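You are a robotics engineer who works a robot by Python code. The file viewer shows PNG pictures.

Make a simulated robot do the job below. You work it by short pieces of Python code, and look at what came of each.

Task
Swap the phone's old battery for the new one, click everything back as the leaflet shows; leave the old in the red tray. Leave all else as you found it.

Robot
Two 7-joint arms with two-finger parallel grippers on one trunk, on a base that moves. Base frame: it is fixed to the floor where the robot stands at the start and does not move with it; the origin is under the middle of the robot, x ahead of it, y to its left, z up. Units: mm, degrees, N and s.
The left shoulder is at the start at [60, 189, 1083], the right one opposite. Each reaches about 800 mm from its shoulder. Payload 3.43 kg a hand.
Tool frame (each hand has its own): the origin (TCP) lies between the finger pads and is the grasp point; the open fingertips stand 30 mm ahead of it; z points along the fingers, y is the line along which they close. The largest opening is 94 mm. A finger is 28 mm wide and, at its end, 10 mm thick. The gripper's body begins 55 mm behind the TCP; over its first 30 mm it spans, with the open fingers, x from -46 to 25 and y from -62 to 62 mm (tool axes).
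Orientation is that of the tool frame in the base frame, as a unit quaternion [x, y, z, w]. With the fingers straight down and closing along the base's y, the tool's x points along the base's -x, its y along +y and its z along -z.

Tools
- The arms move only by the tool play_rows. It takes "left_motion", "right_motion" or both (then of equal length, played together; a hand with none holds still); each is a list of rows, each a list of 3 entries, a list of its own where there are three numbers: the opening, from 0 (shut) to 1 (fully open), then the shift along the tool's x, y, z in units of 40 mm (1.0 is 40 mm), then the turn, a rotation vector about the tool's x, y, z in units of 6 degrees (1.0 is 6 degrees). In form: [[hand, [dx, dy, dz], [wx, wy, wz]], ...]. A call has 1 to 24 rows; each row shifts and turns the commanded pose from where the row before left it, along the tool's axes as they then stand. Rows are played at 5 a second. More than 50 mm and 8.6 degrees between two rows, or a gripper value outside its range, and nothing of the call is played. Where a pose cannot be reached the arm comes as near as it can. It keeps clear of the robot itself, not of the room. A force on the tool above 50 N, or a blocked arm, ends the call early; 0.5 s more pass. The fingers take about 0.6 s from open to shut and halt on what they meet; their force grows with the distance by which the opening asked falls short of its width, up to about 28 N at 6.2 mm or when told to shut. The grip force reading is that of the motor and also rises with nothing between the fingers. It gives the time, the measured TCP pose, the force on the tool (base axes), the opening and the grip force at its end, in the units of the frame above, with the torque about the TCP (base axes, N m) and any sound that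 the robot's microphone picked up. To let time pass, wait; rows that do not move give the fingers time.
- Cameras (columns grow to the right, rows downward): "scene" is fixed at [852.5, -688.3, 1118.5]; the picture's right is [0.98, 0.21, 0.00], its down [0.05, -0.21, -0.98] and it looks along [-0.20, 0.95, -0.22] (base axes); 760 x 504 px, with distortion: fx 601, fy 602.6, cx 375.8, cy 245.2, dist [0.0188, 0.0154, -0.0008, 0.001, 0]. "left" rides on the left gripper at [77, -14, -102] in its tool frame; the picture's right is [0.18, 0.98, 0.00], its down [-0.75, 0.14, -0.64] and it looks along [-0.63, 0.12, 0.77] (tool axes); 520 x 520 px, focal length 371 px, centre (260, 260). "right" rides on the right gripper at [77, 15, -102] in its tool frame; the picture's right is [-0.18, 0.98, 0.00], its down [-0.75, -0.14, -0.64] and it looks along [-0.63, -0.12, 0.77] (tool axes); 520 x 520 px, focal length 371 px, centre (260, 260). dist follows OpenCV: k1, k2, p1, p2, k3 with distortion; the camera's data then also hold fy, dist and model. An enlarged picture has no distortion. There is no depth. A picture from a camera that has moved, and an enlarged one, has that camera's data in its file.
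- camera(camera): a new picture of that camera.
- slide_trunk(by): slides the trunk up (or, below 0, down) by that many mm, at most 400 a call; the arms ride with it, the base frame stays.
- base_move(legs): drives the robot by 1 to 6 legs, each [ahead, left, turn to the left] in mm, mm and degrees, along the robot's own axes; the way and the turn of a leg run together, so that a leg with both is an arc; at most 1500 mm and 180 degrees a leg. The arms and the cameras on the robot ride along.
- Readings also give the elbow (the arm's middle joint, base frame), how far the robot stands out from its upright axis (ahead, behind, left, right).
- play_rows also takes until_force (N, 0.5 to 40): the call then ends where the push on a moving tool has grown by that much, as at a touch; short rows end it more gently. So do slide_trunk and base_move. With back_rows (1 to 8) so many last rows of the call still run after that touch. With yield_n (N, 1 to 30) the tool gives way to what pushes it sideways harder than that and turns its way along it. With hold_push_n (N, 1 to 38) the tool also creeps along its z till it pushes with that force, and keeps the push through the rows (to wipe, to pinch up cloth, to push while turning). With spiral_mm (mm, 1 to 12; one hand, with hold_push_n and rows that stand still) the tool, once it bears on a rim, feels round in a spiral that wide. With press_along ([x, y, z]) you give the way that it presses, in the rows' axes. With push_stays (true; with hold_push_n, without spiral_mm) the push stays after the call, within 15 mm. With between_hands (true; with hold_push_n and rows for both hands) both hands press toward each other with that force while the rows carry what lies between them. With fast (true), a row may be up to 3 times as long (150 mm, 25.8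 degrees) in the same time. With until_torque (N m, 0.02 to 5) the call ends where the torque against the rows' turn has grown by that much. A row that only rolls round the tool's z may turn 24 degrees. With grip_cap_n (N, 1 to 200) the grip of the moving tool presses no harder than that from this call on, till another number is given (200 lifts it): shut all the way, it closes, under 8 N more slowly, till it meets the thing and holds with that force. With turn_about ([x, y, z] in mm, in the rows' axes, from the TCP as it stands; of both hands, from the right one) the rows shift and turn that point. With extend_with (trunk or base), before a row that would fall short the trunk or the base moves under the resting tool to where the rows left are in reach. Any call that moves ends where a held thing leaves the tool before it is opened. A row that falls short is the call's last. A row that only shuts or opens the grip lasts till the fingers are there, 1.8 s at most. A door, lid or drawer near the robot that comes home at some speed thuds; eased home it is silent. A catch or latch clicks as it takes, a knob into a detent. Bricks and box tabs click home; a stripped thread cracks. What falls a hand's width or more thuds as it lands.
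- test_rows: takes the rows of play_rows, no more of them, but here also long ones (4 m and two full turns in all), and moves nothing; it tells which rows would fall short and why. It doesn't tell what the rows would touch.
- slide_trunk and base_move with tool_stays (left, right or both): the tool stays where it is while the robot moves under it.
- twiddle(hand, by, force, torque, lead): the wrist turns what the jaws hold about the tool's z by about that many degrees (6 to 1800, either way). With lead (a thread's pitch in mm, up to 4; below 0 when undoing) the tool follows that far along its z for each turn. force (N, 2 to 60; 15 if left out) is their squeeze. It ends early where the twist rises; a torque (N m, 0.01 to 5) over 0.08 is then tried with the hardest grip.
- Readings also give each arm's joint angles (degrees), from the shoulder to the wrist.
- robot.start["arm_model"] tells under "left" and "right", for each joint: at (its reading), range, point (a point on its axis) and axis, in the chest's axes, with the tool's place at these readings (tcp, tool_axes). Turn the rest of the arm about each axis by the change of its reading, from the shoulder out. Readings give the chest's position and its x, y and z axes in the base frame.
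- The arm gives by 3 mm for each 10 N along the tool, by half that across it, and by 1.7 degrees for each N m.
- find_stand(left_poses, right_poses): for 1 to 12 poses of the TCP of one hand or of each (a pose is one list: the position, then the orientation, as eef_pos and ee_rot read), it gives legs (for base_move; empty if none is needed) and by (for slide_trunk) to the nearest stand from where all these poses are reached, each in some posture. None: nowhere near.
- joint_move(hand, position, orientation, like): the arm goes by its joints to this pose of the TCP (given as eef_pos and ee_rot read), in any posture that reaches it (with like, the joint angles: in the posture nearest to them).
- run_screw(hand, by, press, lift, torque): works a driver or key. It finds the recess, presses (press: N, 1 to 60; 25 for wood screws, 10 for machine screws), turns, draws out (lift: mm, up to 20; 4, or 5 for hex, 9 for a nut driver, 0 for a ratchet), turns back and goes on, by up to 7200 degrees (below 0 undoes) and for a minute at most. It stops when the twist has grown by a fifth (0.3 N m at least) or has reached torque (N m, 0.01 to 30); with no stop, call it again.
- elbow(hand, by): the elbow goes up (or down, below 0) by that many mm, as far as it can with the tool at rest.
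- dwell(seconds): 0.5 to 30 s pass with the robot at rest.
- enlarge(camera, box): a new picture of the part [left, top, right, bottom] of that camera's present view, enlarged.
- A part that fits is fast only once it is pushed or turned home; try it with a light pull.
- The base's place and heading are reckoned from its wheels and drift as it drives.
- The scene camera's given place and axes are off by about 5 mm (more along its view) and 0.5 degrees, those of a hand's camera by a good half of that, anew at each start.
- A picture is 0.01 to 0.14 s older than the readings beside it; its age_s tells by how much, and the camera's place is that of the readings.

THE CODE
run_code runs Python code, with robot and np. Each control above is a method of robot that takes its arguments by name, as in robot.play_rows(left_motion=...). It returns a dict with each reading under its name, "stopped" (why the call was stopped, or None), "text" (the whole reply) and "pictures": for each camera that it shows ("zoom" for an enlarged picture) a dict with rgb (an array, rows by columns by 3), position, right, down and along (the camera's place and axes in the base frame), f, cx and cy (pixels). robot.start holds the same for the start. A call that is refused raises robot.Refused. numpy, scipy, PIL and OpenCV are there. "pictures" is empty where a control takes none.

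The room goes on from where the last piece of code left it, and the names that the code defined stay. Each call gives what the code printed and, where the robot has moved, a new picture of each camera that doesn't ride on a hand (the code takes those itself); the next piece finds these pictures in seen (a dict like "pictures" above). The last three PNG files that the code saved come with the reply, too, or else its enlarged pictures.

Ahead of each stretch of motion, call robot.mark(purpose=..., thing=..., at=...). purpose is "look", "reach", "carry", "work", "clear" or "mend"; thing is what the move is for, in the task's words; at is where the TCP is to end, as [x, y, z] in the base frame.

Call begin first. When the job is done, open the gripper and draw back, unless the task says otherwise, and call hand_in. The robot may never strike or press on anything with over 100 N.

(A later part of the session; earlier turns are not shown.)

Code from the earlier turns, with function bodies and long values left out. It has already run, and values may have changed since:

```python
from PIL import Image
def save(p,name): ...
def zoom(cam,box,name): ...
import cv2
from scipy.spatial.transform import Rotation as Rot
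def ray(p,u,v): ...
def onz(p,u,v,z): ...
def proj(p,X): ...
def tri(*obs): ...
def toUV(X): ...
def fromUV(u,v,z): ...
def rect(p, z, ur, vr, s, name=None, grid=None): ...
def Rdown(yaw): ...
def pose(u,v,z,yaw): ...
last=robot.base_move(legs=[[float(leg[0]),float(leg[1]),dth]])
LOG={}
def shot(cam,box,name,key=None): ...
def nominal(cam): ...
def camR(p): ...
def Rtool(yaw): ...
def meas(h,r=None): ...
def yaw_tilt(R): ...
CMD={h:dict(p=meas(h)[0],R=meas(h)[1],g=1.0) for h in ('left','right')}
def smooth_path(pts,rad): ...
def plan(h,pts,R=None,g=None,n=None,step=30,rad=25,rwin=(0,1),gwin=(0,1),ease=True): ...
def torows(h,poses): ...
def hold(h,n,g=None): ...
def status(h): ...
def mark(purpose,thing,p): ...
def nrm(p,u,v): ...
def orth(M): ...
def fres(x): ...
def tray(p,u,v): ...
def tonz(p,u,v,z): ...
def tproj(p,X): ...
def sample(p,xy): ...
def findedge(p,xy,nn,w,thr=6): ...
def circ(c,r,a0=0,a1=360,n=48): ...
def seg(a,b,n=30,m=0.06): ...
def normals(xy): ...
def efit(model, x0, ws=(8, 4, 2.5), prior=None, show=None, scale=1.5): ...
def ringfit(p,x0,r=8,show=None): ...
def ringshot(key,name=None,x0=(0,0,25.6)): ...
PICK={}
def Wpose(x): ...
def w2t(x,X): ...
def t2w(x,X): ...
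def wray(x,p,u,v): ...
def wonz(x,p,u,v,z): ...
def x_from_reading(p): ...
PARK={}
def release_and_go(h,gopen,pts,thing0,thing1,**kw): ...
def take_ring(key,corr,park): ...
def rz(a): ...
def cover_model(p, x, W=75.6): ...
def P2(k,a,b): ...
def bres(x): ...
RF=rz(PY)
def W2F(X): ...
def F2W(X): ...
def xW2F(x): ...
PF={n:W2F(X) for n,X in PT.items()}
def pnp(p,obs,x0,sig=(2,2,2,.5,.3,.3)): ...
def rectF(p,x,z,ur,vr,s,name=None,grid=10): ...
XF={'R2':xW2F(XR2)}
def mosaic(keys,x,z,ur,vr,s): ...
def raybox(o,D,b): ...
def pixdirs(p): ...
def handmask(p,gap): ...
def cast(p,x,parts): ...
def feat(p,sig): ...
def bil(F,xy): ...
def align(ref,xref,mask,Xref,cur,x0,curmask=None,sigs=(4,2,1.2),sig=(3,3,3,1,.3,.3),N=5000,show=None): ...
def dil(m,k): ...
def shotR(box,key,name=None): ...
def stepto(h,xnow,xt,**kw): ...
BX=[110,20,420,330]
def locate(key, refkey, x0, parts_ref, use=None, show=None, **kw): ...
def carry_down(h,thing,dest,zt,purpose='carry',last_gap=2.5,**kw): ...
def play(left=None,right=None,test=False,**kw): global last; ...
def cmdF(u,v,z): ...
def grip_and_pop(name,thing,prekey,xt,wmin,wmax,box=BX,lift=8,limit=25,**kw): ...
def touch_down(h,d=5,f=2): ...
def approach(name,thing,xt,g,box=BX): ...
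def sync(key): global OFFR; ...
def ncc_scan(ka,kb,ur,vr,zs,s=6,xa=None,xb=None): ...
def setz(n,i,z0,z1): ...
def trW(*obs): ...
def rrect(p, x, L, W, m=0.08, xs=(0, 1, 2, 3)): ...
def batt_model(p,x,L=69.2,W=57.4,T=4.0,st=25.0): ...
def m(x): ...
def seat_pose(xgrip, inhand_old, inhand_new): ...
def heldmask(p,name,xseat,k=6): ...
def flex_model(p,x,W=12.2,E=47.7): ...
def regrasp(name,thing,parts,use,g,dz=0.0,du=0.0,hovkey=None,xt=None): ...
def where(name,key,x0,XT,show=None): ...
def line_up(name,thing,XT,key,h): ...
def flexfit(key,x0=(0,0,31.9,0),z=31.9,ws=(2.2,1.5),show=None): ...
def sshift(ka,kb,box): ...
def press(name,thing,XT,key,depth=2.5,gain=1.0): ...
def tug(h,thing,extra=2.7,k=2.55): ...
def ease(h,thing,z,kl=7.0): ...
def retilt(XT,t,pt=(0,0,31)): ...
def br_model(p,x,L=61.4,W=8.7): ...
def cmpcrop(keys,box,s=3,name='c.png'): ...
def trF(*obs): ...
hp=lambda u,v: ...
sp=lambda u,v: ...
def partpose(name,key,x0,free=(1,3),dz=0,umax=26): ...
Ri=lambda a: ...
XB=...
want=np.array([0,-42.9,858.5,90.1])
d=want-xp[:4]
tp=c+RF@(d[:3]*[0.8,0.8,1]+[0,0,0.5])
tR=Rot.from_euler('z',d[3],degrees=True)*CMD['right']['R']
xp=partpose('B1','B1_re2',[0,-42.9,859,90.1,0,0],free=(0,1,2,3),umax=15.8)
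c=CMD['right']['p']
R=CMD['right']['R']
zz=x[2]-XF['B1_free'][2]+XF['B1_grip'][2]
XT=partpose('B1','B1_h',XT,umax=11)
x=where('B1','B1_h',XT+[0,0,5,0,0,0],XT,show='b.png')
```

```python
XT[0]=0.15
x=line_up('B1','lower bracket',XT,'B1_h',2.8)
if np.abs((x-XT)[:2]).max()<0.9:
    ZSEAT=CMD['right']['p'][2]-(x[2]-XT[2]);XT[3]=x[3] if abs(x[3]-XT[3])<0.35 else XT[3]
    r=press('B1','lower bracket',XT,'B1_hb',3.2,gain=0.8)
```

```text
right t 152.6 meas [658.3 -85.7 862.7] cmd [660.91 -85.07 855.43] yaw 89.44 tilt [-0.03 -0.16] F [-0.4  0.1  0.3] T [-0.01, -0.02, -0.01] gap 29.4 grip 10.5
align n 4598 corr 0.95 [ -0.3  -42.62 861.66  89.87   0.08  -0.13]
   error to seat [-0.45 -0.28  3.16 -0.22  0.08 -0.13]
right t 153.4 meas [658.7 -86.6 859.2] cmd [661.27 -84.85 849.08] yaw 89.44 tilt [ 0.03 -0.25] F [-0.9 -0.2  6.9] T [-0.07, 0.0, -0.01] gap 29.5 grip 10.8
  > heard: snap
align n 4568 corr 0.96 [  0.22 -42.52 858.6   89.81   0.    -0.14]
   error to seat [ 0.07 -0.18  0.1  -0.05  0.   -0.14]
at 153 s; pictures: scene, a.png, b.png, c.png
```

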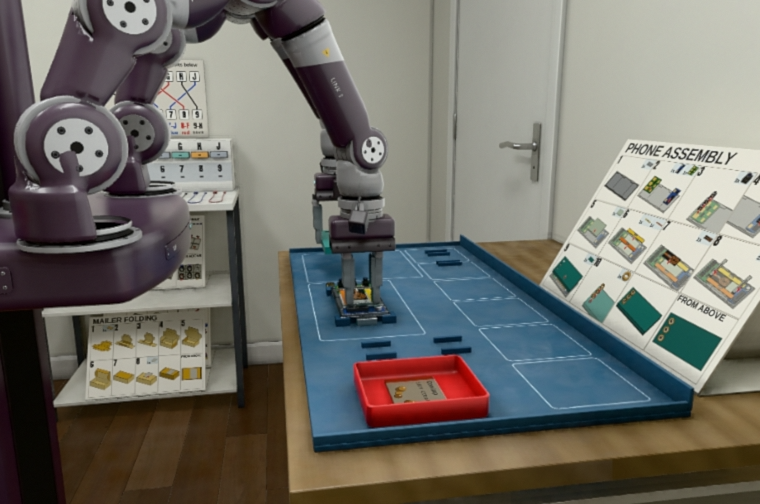

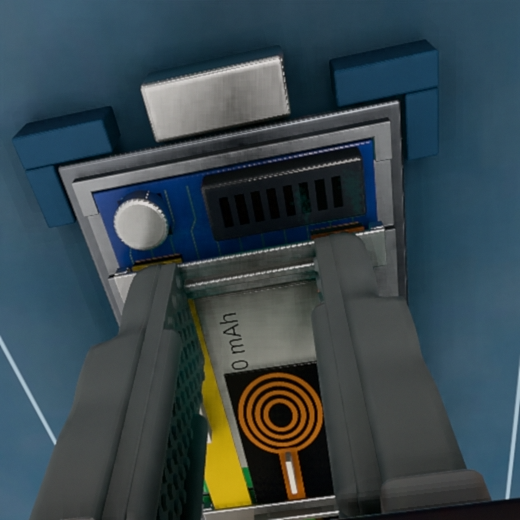

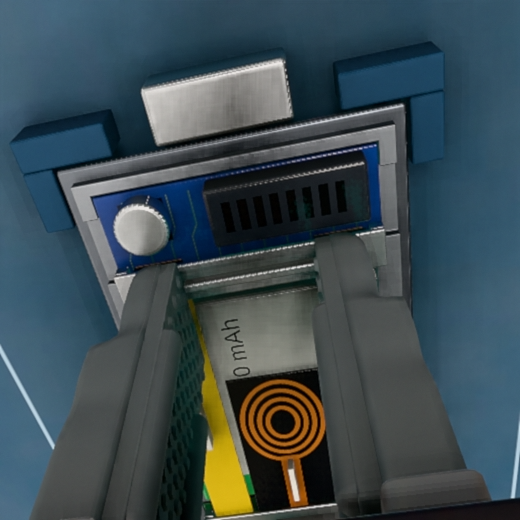

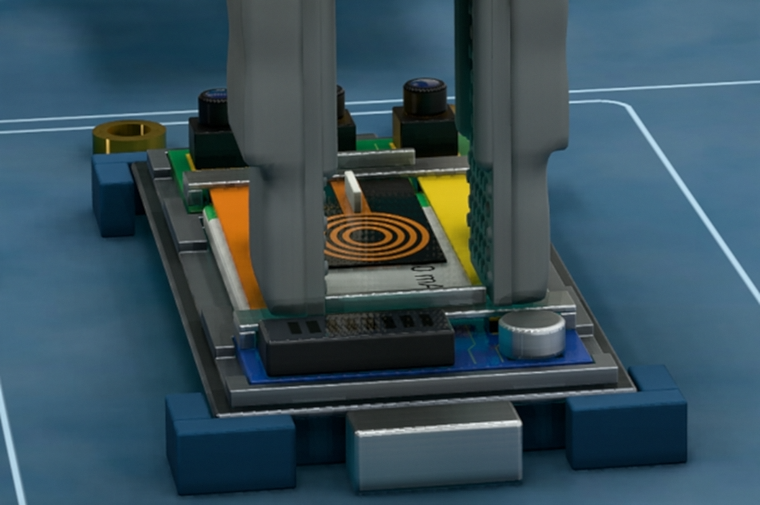

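```python
z_in=XF['B1_hbp'][2]
r=ease('right','lower bracket',ZSEAT+0.3)
shotR(BX,'B1_t');x=where('B1','B1_t',XT,XT)
if 'pop' not in r['text'] and x[2]-z_in<0.4:
    INSIDE=['batt','yellow','orange','coil','B2','B1']
    mark('clear','lower bracket',CMD['right']['p']);r=play(right=hold('right',1,38/94))
    c=CMD['right']['p'];Rr=plan('right',[(c[0],c[1],900),(660,-195,975)],g=0.75,gwin=(0.3,1),rad=30,step=35)
    mark('clear','lower bracket',Rr[-1][0]);play(right=Rr,grip_cap_n=200)
    shot('scene',[325,274,400,324],None,'Sfin')
    Image.fromarray(np.vstack([cv2.resize(LOG[k]['rgb'][20:420],None,fx=1.6,fy=1.6,interpolation=cv2.INTER_CUBIC) for k in ('S5z','Sfin')])).save('a.png')
    B=dict(rib2L=(208,120,235,150),rib2R=(380,110,405,142),b2L=(112,140,142,188),b2R=(468,118,502,172),rib1L=(280,285,305,316),rib1R=(465,275,490,302),b1L=(172,304,205,360),b1R=(566,282,598,336),otab=(196,190,228,255),ytab=(456,178,492,240),ctab=(305,150,338,198),coil=(262,195,420,255),cam=(240,30,330,120),spk=(205,315,450,395),motor=(490,305,582,376))
    for n,b in B.items(): print(n,sshift('S5z','Sfin',b))
    shotR([120,130,380,340],'Rfin','b.png')
```

```text
right t 154.0 meas [658.7 -86.6 858.8] cmd [661.13 -84.87 852.58] yaw 89.44 tilt [-0.06 -0.32] F [ 1.1 -2.5  0.2] T [-0.06, -0.08, 0.0] gap 29.4 grip 11.0
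align n 4566 corr 0.96 [  0.24 -42.54 858.11  89.81  -0.03  -0.08]
   error to seat [ 0.09 -0.2  -0.39 -0.06 -0.03 -0.08]
right t 154.7 meas [659.4 -86.4 859.2] cmd [661.13 -84.87 852.58] yaw 89.86 tilt [-0.16 -0.38] F [0.3 0.6 0.2] T [0.0, -0.01, 0.01] gap 38.6 grip 0.0
  > left_mean force: [-0.31, -0.33, -0.17]
  > right_mean force: [0.23, -0.77, -0.18]
right t 156.6 meas [ 660.7 -198.1  979.4] cmd [ 660. -195.  975.] yaw 89.76 tilt [ 0.48 -0.09] F [ 0.  -0.4 -0.2] T [-0.01, 0.01, 0.0] gap 70.0 grip 0.0
rib2L (0.38, -0.01, 0.93)
rib2R (0.07, -0.05, 0.99)
b2L (0.3, 0.14, 0.95)
b2R (0.13, -0.2, 0.94)
rib1L (0.4, 0.14, 0.56)
rib1R (0.08, -0.04, 0.97)
b1L (0.1, 0.16, 0.92)
b1R (0.15, -0.19, 0.98)
otab (0.15, -0.15, 0.97)
ytab (0.05, 0.06, 0.95)
ctab (0.65, 0.12, 0.96)
coil (-0.59, 0.03, 0.97)
cam (0.07, 0.03, 0.97)
spk (0.07, -0.08, 0.97)
motor (0.06, -0.1, 0.99)
at 157 s; pictures: scene, a.png, b.png
```

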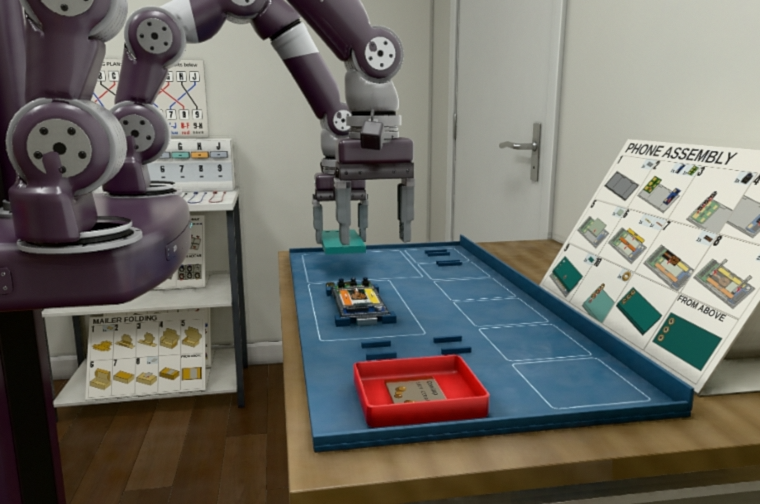

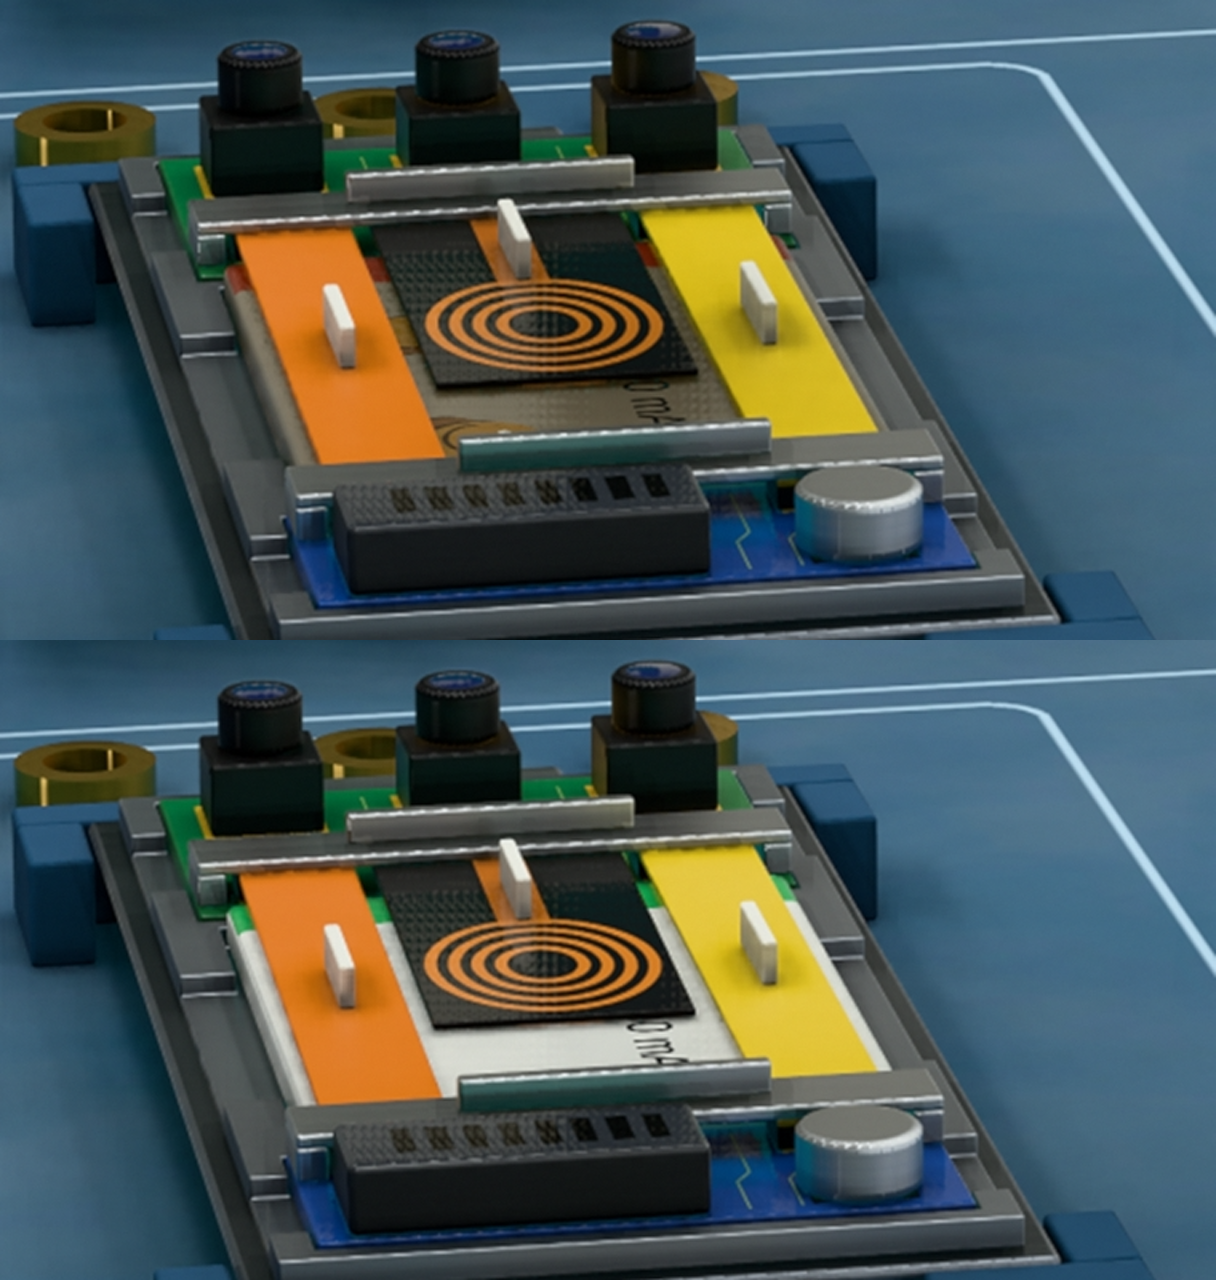

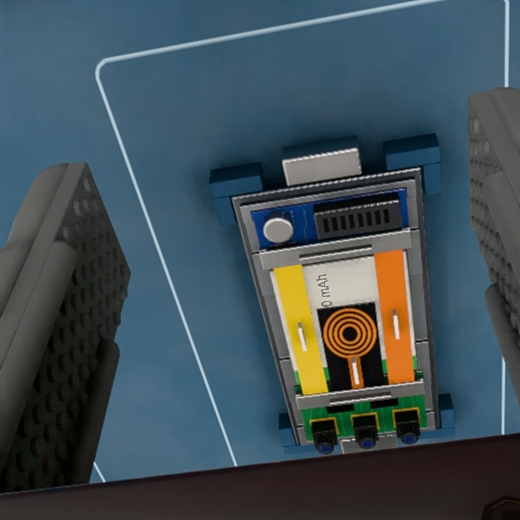

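```python
p=shot('left',None,None,'cover_now');print(efit(lambda x:cover_model(p,x),[62.1,0,21.5,0],ws=(4,2)).round(2))
c=CMD['left']['p'];t=PICK['cover']['cmd']+[0.5,-0.5,10]
L=plan('left',[(t[0],t[1],892),t],rad=14,step=30,n=13)
mark('carry','back cover',t);play(left=L)
shot('left',[200,0,400,200],'a.png','cover_h_z');shot('left',None,None,'cover_hF');shot('scene',[305,262,415,335],'c.png','cover_hS');shotR([120,130,380,340],'cover_hR','b.png');
```

```text
fit n 81 med 0.19 inl 1.00
[61.98 -0.24 21.72 -0.17]
left t 160.3 meas [661.7 -43.4 864.3] cmd [661.  -44.5 864.7] yaw -90.40 tilt [-0.32  0.06] F [-0.4 -0.1 -0.8] T [0.0, 0.04, 0.03] gap 75.6 grip 27.9
at 160 s; pictures: scene, a.png, c.png, b.png
```

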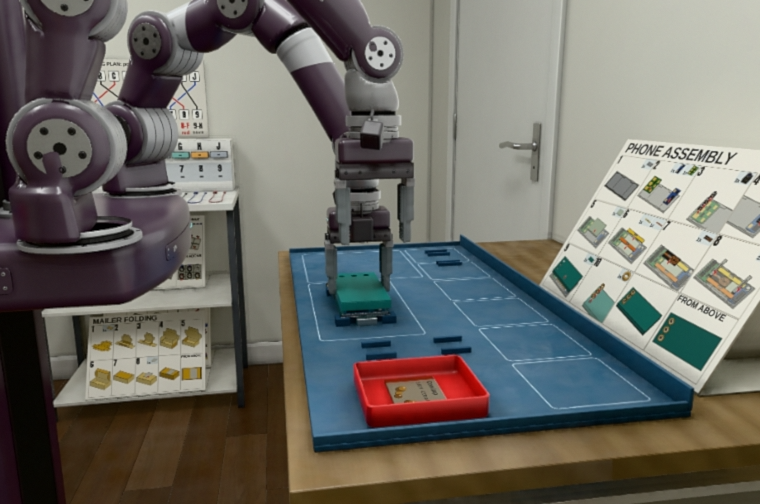

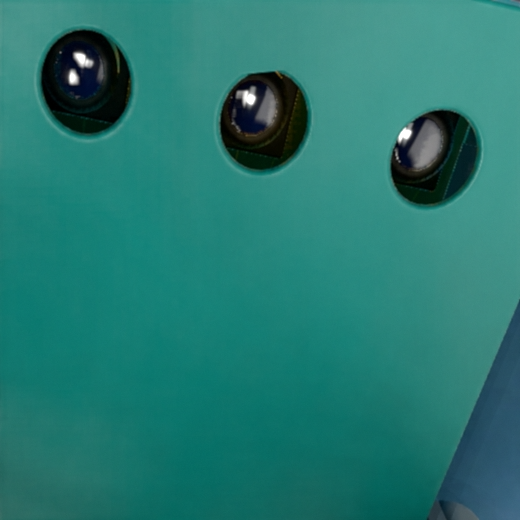

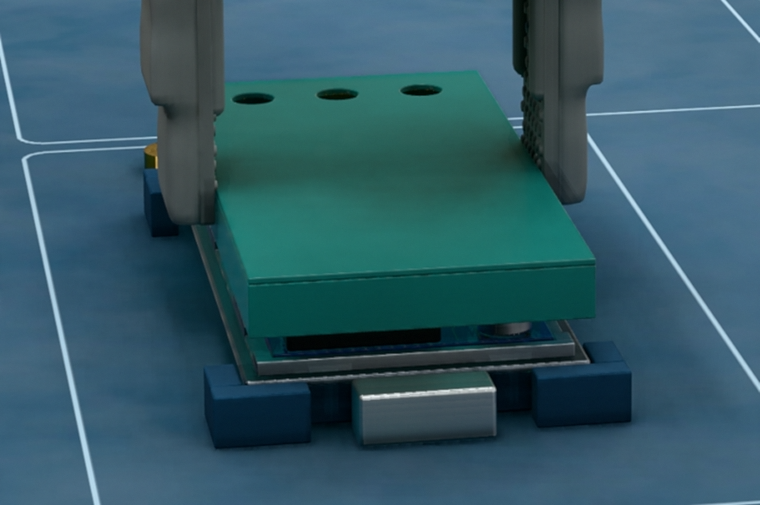

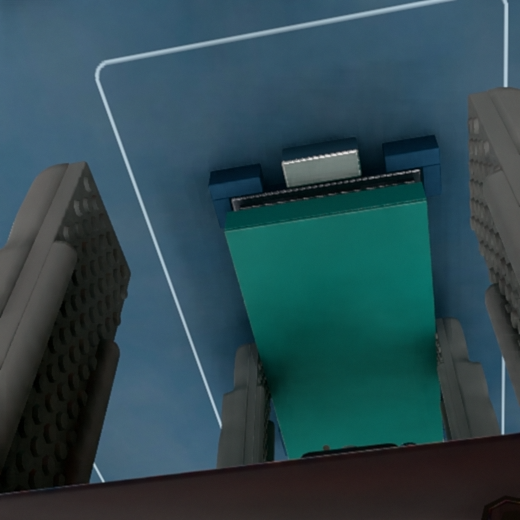

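```python
def lens3(p,x0,r=3.15,ws=(5,3,2),show=None,z=None):
    def m(x): return [(p,circ(x[:3]+rz(x[3])@np.array([0,21*i,0]),r)) for i in (-1,0,1)]
    return efit(m,x0,ws=ws,show=show,prior=None if z is None else (lambda x:np.array([(x[2]-z)*20])))
pg=LOG['cover_grip_z'];ph=LOG['cover_h_z']
print([tonz(pg,*uv,17).round(2) for uv in ((88,90),(268,129),(443,166))]);print([tonz(ph,*uv,27).round(2) for uv in ((79,70),(253,108),(421,143))])
lg=lens3(pg,[62,0,17,0],show='a.png');lh=lens3(ph,np.r_[tonz(ph,253,108,27),0],show='b.png');print(lg.round(2),lh.round(2))
CC=np.array([PF[n] for n in ('cnl','cnr','cfr','cfl')]);CC[:,2]=832.8;print(CC.round(2))
def cov_scene(p,d,edges=((0,1),(1,2),(2,3),(3,0))):
    C=CC-[0,0,832.8];C=C@(Rot.from_rotvec(np.radians([d[4],d[5],0])).as_matrix()@rz(d[3])).T+[d[0],d[1],832.8+d[2]];Wd=F2W(C)
    out=[(p,seg(Wd[1],Wd[2],30,0.02)[[0,1,2,3,4,5,6,7,8,23,24,25,26,27,28,29]]),(p,seg(Wd[2],Wd[3],30)[:24]),(p,seg(Wd[0],Wd[1],30)+[0,0,-1.0])]
    out+=[(p,seg(Wd[i]+[0,0,-1.5],Wd[i]+[0,0,-11],20)) for i in (0,1)]
    return out
def cov_fit(key,d0,v,show=None):
    p=LOG[key];return efit(lambda d:cov_scene(p,d),d0,ws=(7,3,2),prior=lambda d:np.array([(d[1]-v)*50,d[5]*2]),show=show)
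dg=cov_fit('cover_grip_S',np.zeros(6),0);dh=cov_fit('cover_hS',[1.2,0,10,0,0,0],lg[0]-lh[0],show='c.png');print(dg.round(2),dh.round(2),(dh-dg).round(2))
```

```text
[array([ 61.79, -20.59,  17.  ]), array([61.76, -0.16, 17.  ]), array([61.82, 20.61, 17.  ])]
[array([ 61.97, -22.22,  27.  ]), array([61.95, -1.14, 27.  ]), array([62.11, 20.05, 27.  ])]
fit n 109 med 0.33 inl 0.94
fit n 81 med 0.32 inl 0.90
[61.88  0.   17.46  0.15] [62.14 -1.12 27.06  0.12]
[[-37.62 -77.19 832.8 ]
 [ 37.68 -78.31 832.8 ]
 [ 37.71  77.68 832.8 ]
 [-37.77  77.66 832.8 ]]
fit n 104 med 0.15 inl 0.97
fit n 111 med 0.14 inl 1.00
[-0.3  -0.    0.69  0.22 -0.2  -0.12] [ 0.81 -0.26 10.17  0.17 -0.23 -0.01] [ 1.11 -0.26  9.48 -0.05 -0.03  0.11]
at 160 s; pictures: a.png, b.png, c.png
```

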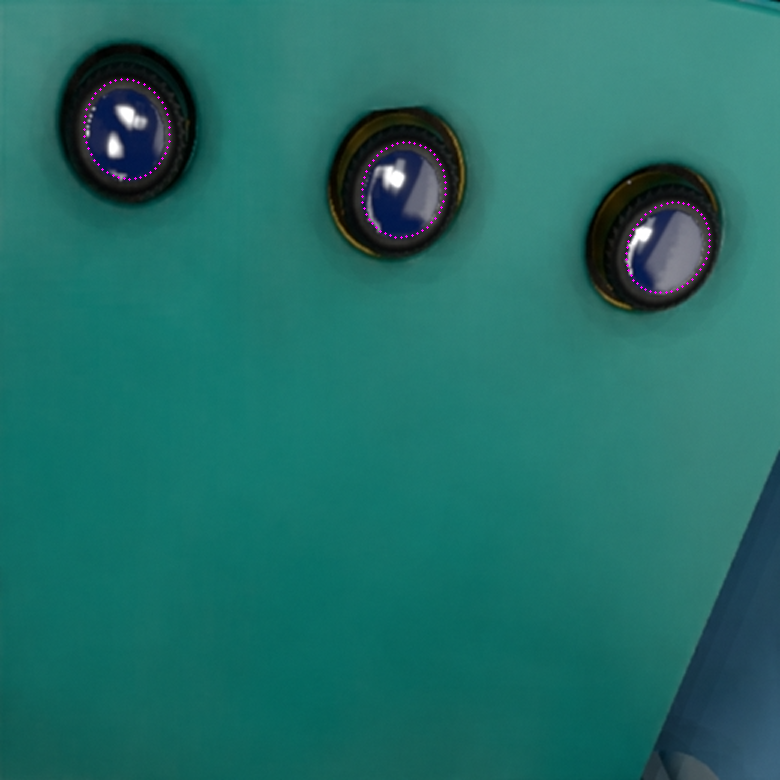

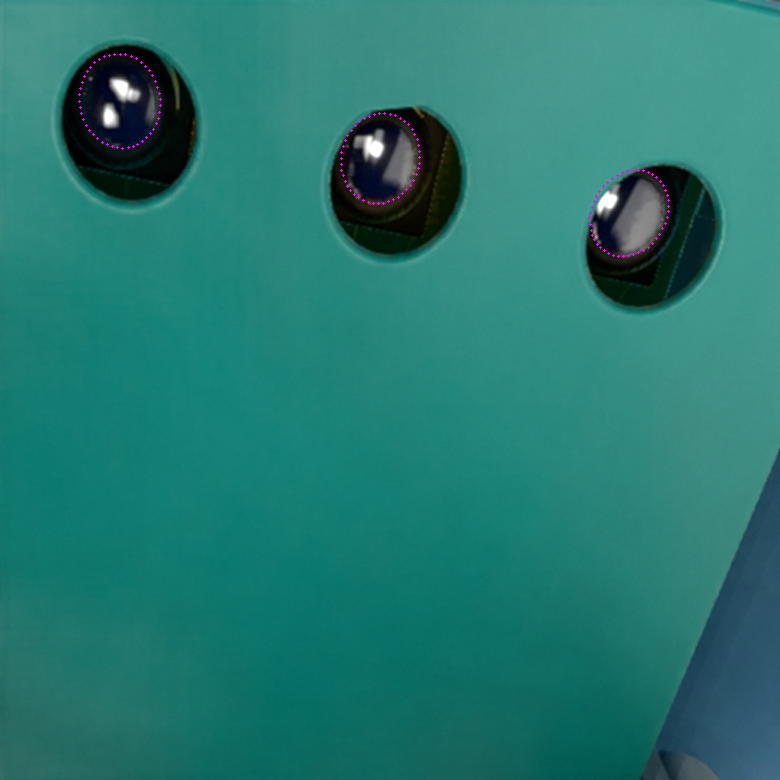

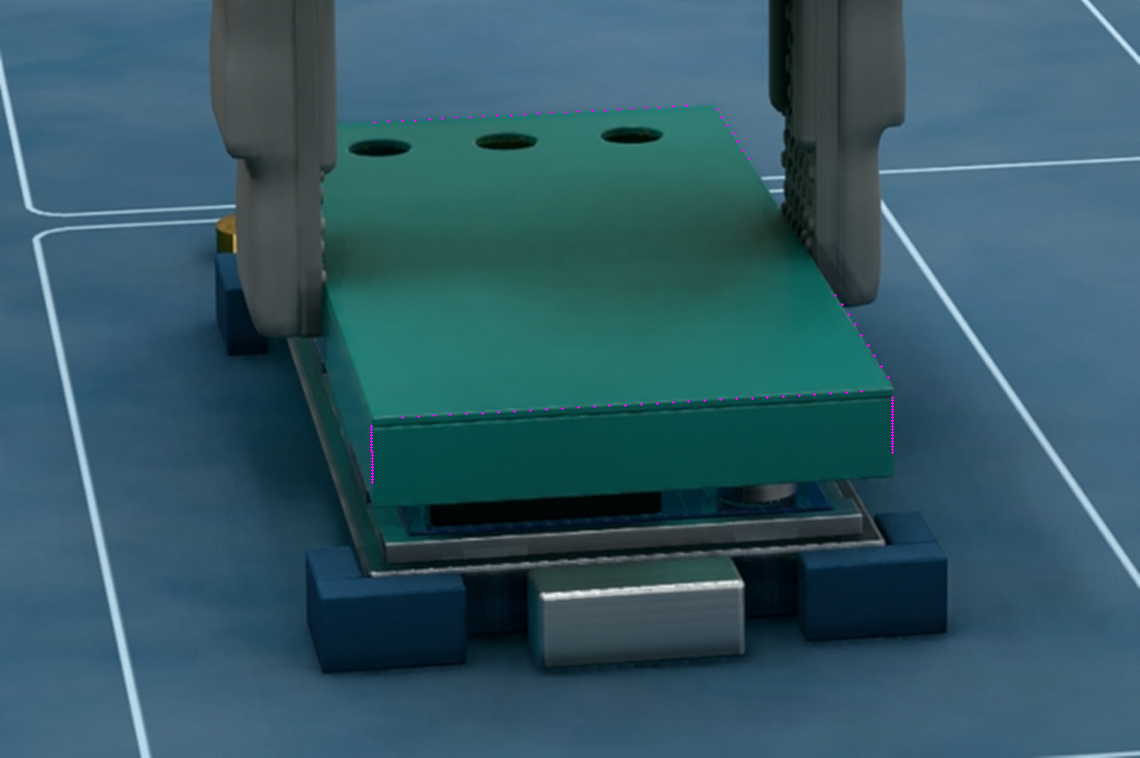

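```python
def cover_err(tag,h):
    p=shot('left',[200,0,400,200],'a.png','cov_'+tag+'_z');shot('scene',[305,262,415,335],'c.png','cov_'+tag+'_S')
    best=None
    for dy in (-1,0,1):
        for dx in (-0.8,0.8):
            l=lens3(p,[lg[0]+dx,dy,lg[2]+h,0.1],ws=(4,2.5),z=lg[2]+h)
            C=np.vstack([tproj(p,circ(l[:3]+rz(l[3])@np.array([0,21*i,0]),2.9)) for i in (-1,0,1)]);C2=np.vstack([tproj(p,circ(l[:3]+rz(l[3])@np.array([0,21*i,0]),3.9)) for i in (-1,0,1)])
            sc=np.median(sample(p,C)[:,2]-sample(p,C2)[:,2])
            if best is None or sc>best[0]: best=(sc,l)
    d=cov_fit('cov_'+tag+'_S',dg+[0,0,h,0,0,0],lg[0]-best[1][0])-dg
    l=lens3(p,np.r_[best[1][:2],lg[2]+d[2],0.1],ws=(3,2),z=lg[2]+d[2]);d=cov_fit('cov_'+tag+'_S',dg+d,lg[0]-l[0])-dg
    print('lenses: u %.2f v %.2f'%(lg[1]-l[1],lg[0]-l[0]),'scene',d.round(2));return d
import io,contextlib
def quiet(f,*a,**k):
    b=io.StringIO()
    with contextlib.redirect_stdout(b): r=f(*a,**k)
    print('\n'.join(l for l in b.getvalue().split('\n') if l and not l.startswith('fit n')));return r
c=CMD['left']['p'];t=c+[-1.0,0.25,-3.3]
mark('carry','back cover',t);play(left=plan('left',[t],n=2))
d=quiet(cover_err,'a',6.2)
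```

```text
left t 161.1 meas [660.5 -43.5 862.1] cmd [660.   -44.25 861.4 ] yaw -90.40 tilt [-0.13  0.19] F [-0.5  0.1 -0.7] T [0.04, -0.01, 0.04] gap 75.6 grip 28.6
lenses: u 0.04 v -0.61 scene [ 0.01 -0.61  6.07 -0.06  0.01  0.1 ]
at 161 s; pictures: scene, a.png, c.png
```

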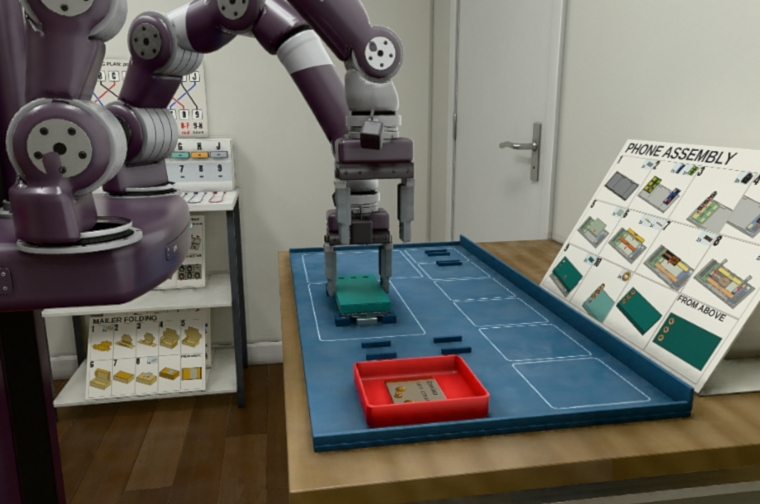

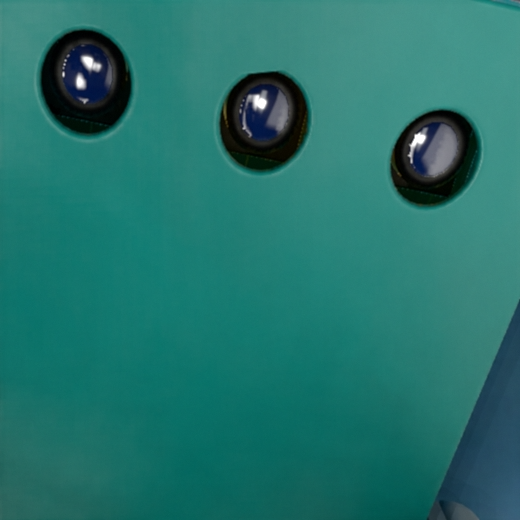

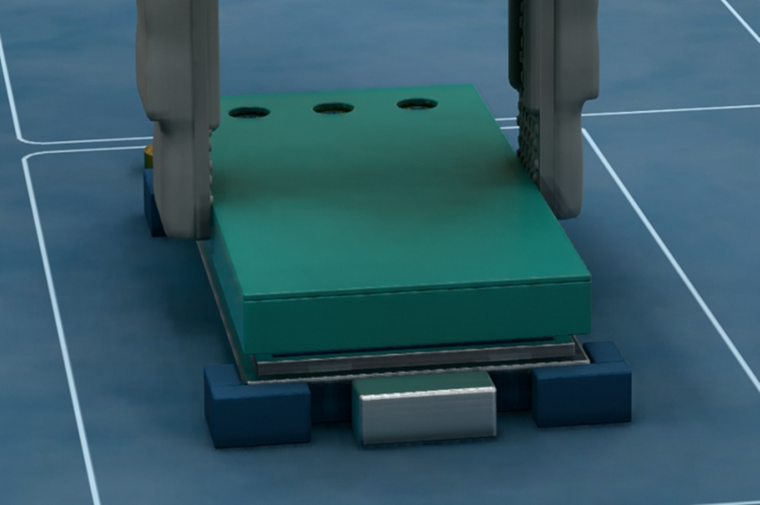

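```python
c=CMD['left']['p'];ZSEAT=c[2]-d[2];R=CMD['left']['R']
t=c+[0,0.6,-4.4];mark('work','back cover',t)
play(left=[(c+[0,0.6,-0.6],R,0.0),(c+[0,0.6,-2.5],R,0.0),(t,R,0.0)],until_force=8)
d=quiet(cover_err,'b',1.8)
```

```text
left t 162.1 meas [659.2 -43.4 856.9] cmd [660.   -43.65 857.  ] yaw -90.40 tilt [-0.13  0.19] F [ 0.3  0.5 -0.3] T [0.04, 0.01, 0.0] gap 75.6 grip 28.2
lenses: u 0.11 v -0.34 scene [ 0.1  -0.34  1.82 -0.04  0.01  0.1 ]
at 162 s; pictures: scene, a.png, c.png
```

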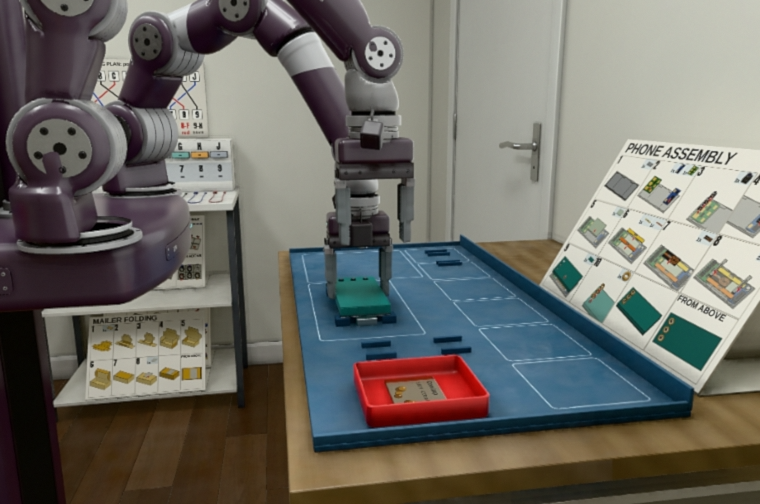

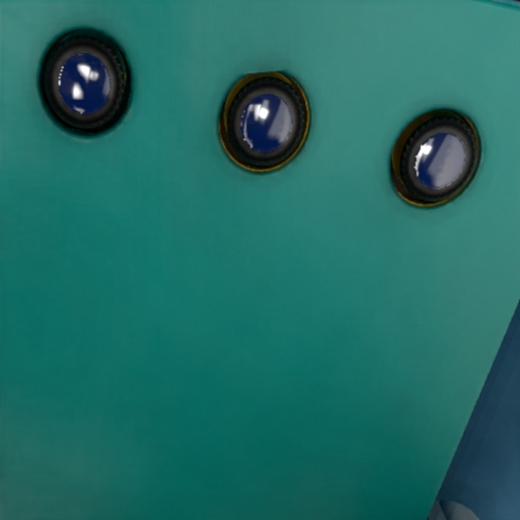

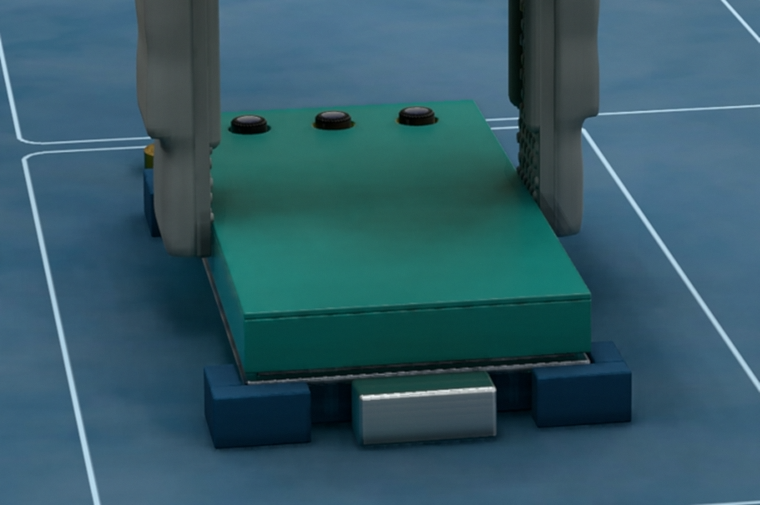

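```python
c=CMD['left']['p'];ZSEAT=c[2]-d[2];R=CMD['left']['R']
mark('work','back cover',np.r_[c[:2],ZSEAT])
r=play(left=[(c+[-0.05,0.3,-1.6],R,0.0),(c+[-0.05,0.3,-3.8],R,0.0),(c+[-0.05,0.3,-6.0],R,0.0)])
d=quiet(cover_err,'c',0)
```

```text
left t 162.9 meas [660.  -42.8 856.1] cmd [659.95 -43.35 851.  ] yaw -90.49 tilt [-0.16  0.03] F [-2.  -0.8 12.4] T [-0.03, 0.11, 0.02] gap 75.6 grip 28.9
  > heard: snap
lenses: u 0.37 v 0.64 scene [ 0.13  0.64 -0.22 -0.06 -0.02 -0.01]
at 163 s; pictures: scene, a.png, c.png
```

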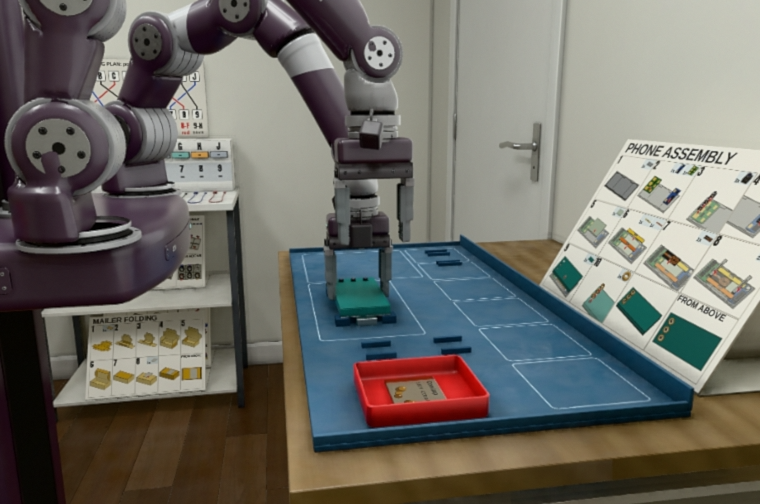

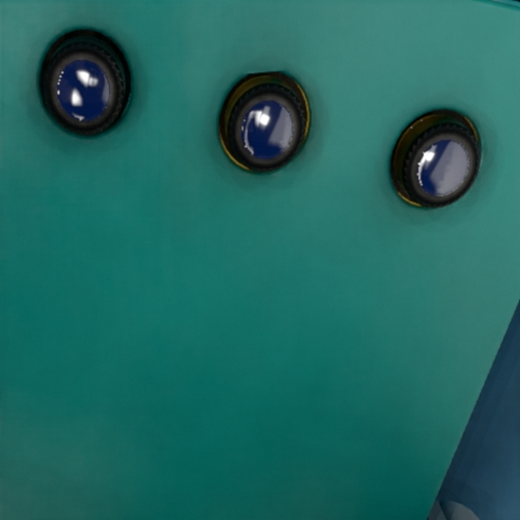

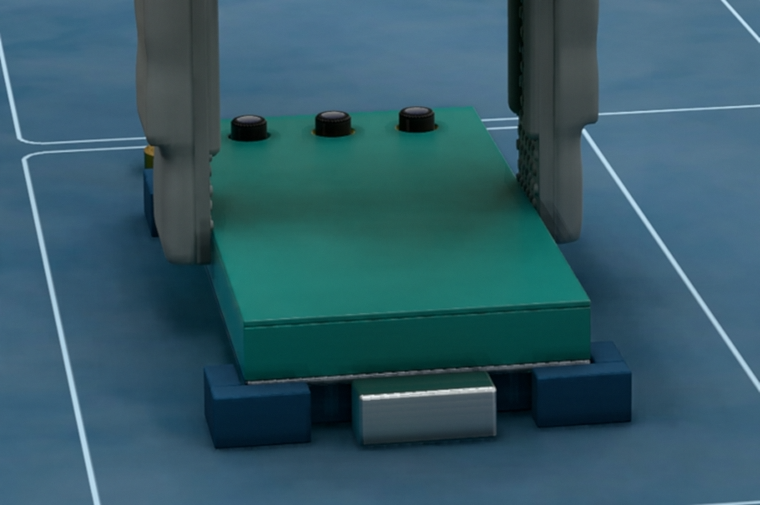

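```python
r=ease('left','back cover',ZSEAT+0.7)
shot('scene',[305,262,415,335],None,'Snow')
print([sshift('cover_grip_S','Snow',b) for b in ((232,310,262,385),(570,292,600,368),(455,98,490,125),(305,102,362,145))])
if 'pop' not in r['text']:
    mark('clear','back cover',CMD['left']['p']);play(left=hold('left',1,88/94))
    c=CMD['left']['p'];t=PARK['ring2']+[0,0,8]
    L=plan('left',[(c[0],c[1],884)],n=2,ease=False)
    sv=dict(CMD['left']);CMD['left']=dict(p=L[-1][0],R=L[-1][1],g=L[-1][2])
    L+=plan('left',[(665,-30,892),(t[0],t[1],892),t],R=-0.3,g=26/94,n=14,rad=18,rwin=(0,11/14),gwin=(0.15,0.65));CMD['left']=sv
    for q in L: print(q[0].round(0),round(yaw_tilt(q[1])[0]),round(q[2]*94),end=' | ')
    play(left=L,test=True)
```

```text
left t 163.5 meas [660.1 -42.8 856.2] cmd [659.67 -43.47 855.88] yaw -90.49 tilt [-0.16  0.03] F [-3.9 -1.9 -1.1] T [0.01, -0.05, -0.03] gap 75.6 grip 28.5
[(0.06, -0.31, 0.94), (-0.31, 0.09, 0.95), (0.12, 0.08, 0.98), (0.07, 0.05, 0.99)]
left t 165.0 meas [660.  -42.2 856.5] cmd [659.67 -43.47 855.88] yaw -90.40 tilt [-0.32  0.06] F [-0.1  0.   0.8] T [0.01, 0.01, 0.0] gap 88.3 grip 0.1
  > left_mean force: [0.31, -1.02, -0.47]
  > right_mean force: [-0.24, 0.02, -0.01]
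[660. -43. 870.] -90 88 | [660. -43. 884.] -90 88 | [662. -38. 888.] -82 88 | [665. -29. 891.] -74 88 | [668. -18. 892.] -66 80 | [671.  -6. 892.] -58 71 | [675.   7. 892.] -49 62 | [679.  21. 892.] -41 53 | [682.  36. 892.] -33 45 | [686.  50. 892.] -25 36 | [690.  65. 892.] -17 27 | [693.  76. 887.] -8 26 | [694.  80. 875.] 0 26 | [694.  80. 863.] 0 26 | [694.  80. 854.] 0 26 | [694.  80. 847.] 0 26 | every row is in reach
at 165 s; pictures: scene, 455_zoom.png
```

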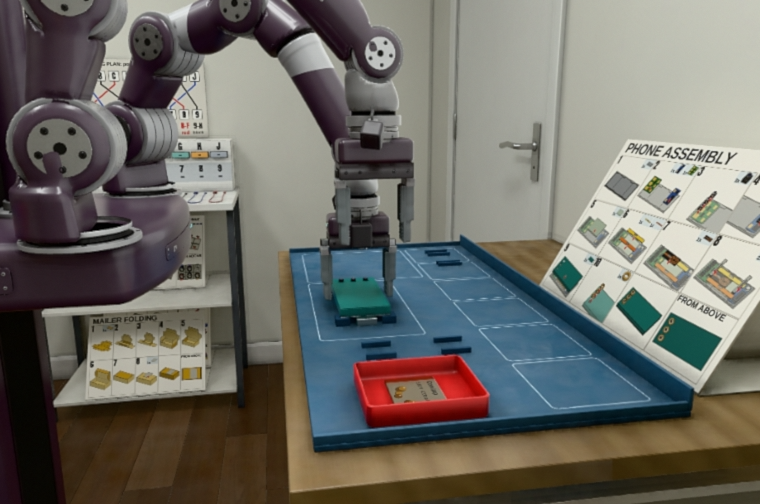

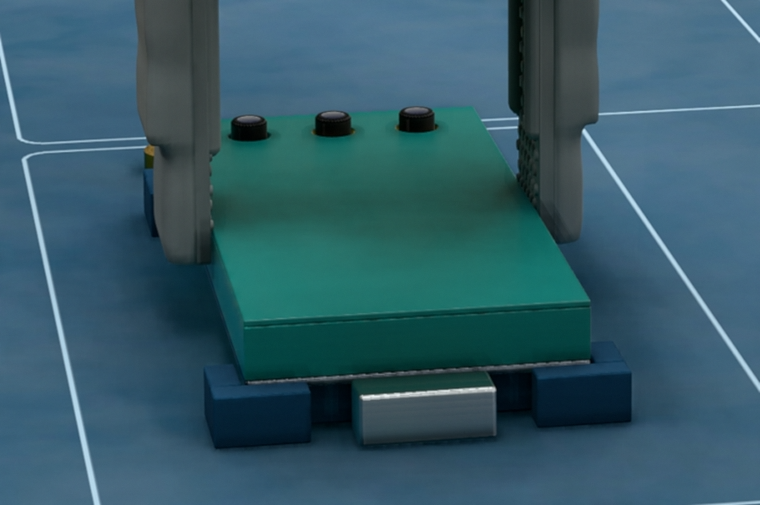

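```python
mark('reach','lens ring',L[-1][0]);play(left=L)
LB=[200,150,330,280]
def ring_in(key,x0,name=None,ws=(10,5,2.5),arc=None,z=None):
    p=shot('left',LB,name,key);p['gap']=last['left_finger_gap']
    def m(x):
        if arc: return [(p,circ(x,8.03,-48,70,30)),(p,circ(x,8.03,115,200,24)),(p,circ(x,4.68,-100,200,36))]
        return [(p,circ(x,8.03)),(p,circ(x,4.68))]
    x=efit(m,x0,ws=ws,prior=None if z is None else (lambda x:np.array([(x[2]-z)*20])));print(key,x.round(2));return x
def ring_seed(p,z):
    I=p['rgb'].astype(float);m=((I[...,0]>120)&(I[...,0]>I[...,2]+50)).astype('uint8');n,lab,st,ce=cv2.connectedComponentsWithStats(m);best=None
    for i in range(1,n):
        if st[i,4]<1500: continue
        X=tonz(p,st[i,0]+st[i,2]/2,st[i,1]+st[i,3]/2,z)
        if best is None or np.hypot(*X[:2])<np.hypot(*best[:2]): best=X
    return best
p=shot('left',LB,'a.png');xr=ring_in('r2_hov',ring_seed(p,34))
shot('left',None,'b.png');
```

```text
left t 168.6 meas [692.5  82.3 844.4] cmd [694.   80.  846.6] yaw -0.44 tilt [-0.34  0.07] F [0.2 0.  0. ] T [-0.01, 0.0, -0.01] gap 26.2 grip 0.0
fit n 96 med 0.14 inl 1.00
r2_hov [ 1.63 -0.9  31.48]
at 169 s; pictures: scene, a.png, b.png
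```

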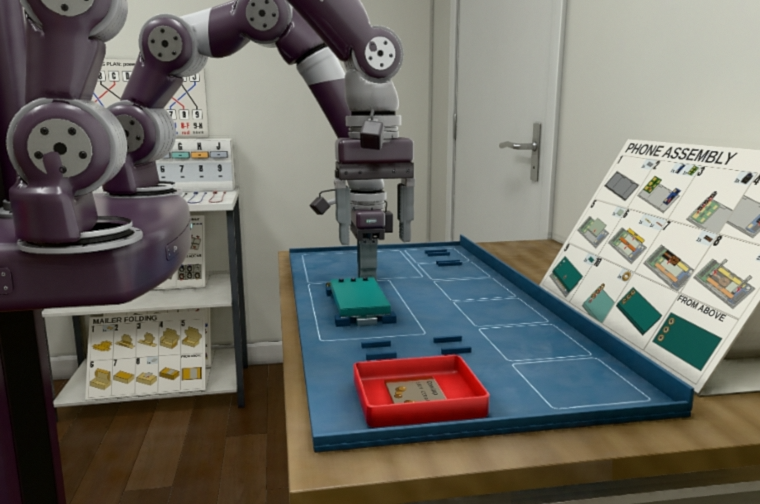

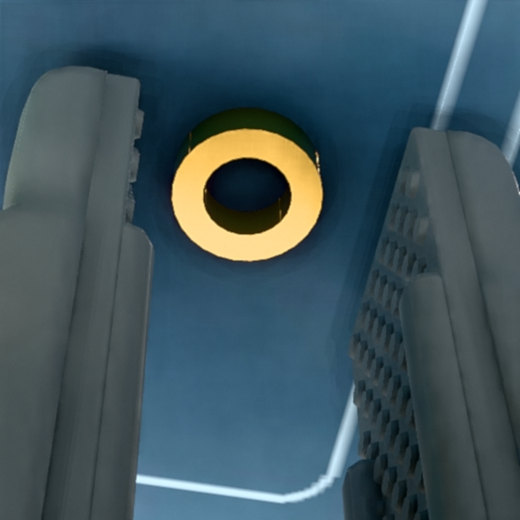

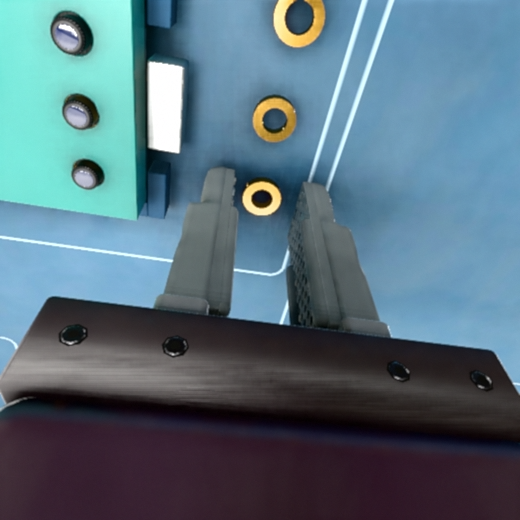

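```python
def pick_ring(tag,xr,zwant=26.4):
    c=CMD['left']['p'];R=CMD['left']['R'];t=c+R.apply([0.6*xr[0],0.8*(xr[1]+0.15),xr[2]-zwant])
    mark('reach','lens ring',t);play(left=plan('left',[t],g=21/94,n=2))
    x=ring_in(tag+'_pre',ring_seed(shot('left',LB,None),zwant))
    if abs(x[2]-zwant)>0.8 or abs(x[1])>1.3:
        c=CMD['left']['p'];t=c+R.apply([0,x[1]+0.15,x[2]-zwant]);play(left=[(t,R,21/94)])
        x=ring_in(tag+'_pre',ring_seed(shot('left',LB,None),zwant))
    play(left=hold('left',1,0.0),grip_cap_n=16)
    return ring_in(tag+'_held',[x[0],-0.15,x[2]],'a.png',ws=(7,4,2),arc=True)
xh=quiet(pick_ring,'r2',xr)
```

```text
left t 169.3 meas [692.9  79.9 840. ] cmd [693.02  79.41 841.52] yaw -0.44 tilt [-0.34  0.07] F [-0.6  0.  -0.4] T [0.02, -0.04, 0.02] gap 21.5 grip 0.0
r2_pre [ 0.93  1.1  26.99]
left t 170.2 meas [692.3  80.  840.6] cmd [693.02  79.41 841.52] yaw -0.32 tilt [-0.13 -0.09] F [-0.3 -0.4  1.4] T [0.02, 0.04, 0.0] gap 15.5 grip 15.6
  > left_mean force: [-0.17, -0.09, -0.16]
  > right_mean force: [-0.13, -0.22, 0.11]
r2_held [ 3.38 -1.2  21.87]
at 170 s; pictures: scene, a.png
```

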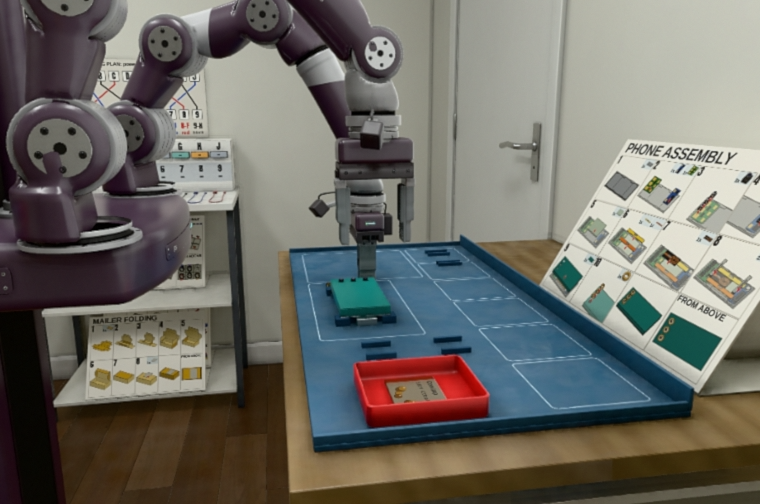

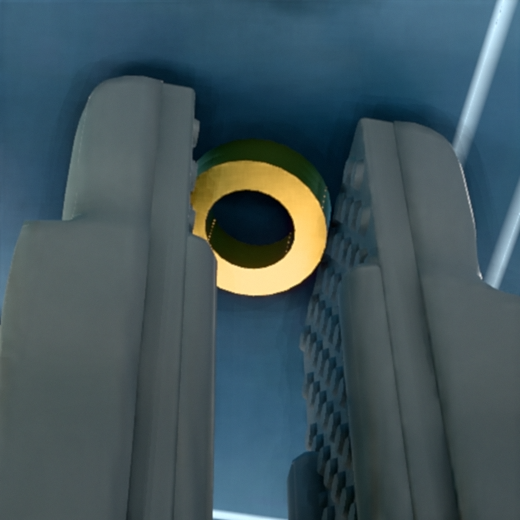

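```python
p=shot('left',[228,180,292,244],None,'r2_z');p['gap']=last['left_finger_gap']
Image.fromarray(cv2.resize(p['rgb'],None,fx=2,fy=2,interpolation=cv2.INTER_CUBIC)).save('a.png')
def ring_model(p,x,H=5.0):
    R=Rot.from_rotvec(np.radians([x[3],x[4],0])).as_matrix();f=lambda C:(p,C@R.T+x[:3])
    return [f(circ([0,0,0],8.03,-40,70,30)),f(circ([0,0,0],8.03,115,200,24)),f(circ([0,0,0],4.68,-100,200,40)),f(circ([0,0,H],8.03,-35,50,24)),f(circ([0,0,H],4.68,145,215,16))]
for k in ('ring0_park','ring1_park','ring2_park'):
    print(k,efit(lambda x:ring_model(LOG[k],x),[0.7,-0.2,25.8,0,0],ws=(6,3,2)).round(2))
for r0 in (-12,0,12):
    print(efit(lambda x:ring_model(p,x),[2.5,-0.8,23.5,r0,0],ws=(14,8,4)).round(2))
xx=efit(lambda x:ring_model(p,x),[2.5,-0.8,23.5,-10,0],ws=(14,8,4),show='b.png')
shot('scene',[345,255,395,288],'c.png');
```

```text
fit n 123 med 0.14 inl 1.00
ring0_park [-0.43 -0.02 27.6  -0.17 -1.09]
fit n 132 med 0.16 inl 0.98
ring1_park [ 0.95  0.02 26.1   0.25 -0.81]
fit n 127 med 0.16 inl 1.00
ring2_park [-0.6   0.08 26.9   0.41 -1.14]
fit n 133 med 0.52 inl 0.73
[ 0.22 -0.36 27.28 -8.05 -0.73]
fit n 133 med 0.52 inl 0.73
[ 0.22 -0.36 27.28 -8.05 -0.73]
fit n 133 med 0.52 inl 0.73
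[ 0.22 -0.36 27.28 -8.05 -0.73]
fit n 133 med 0.52 inl 0.73
at 170 s; pictures: a.png, b.png, c.png
```

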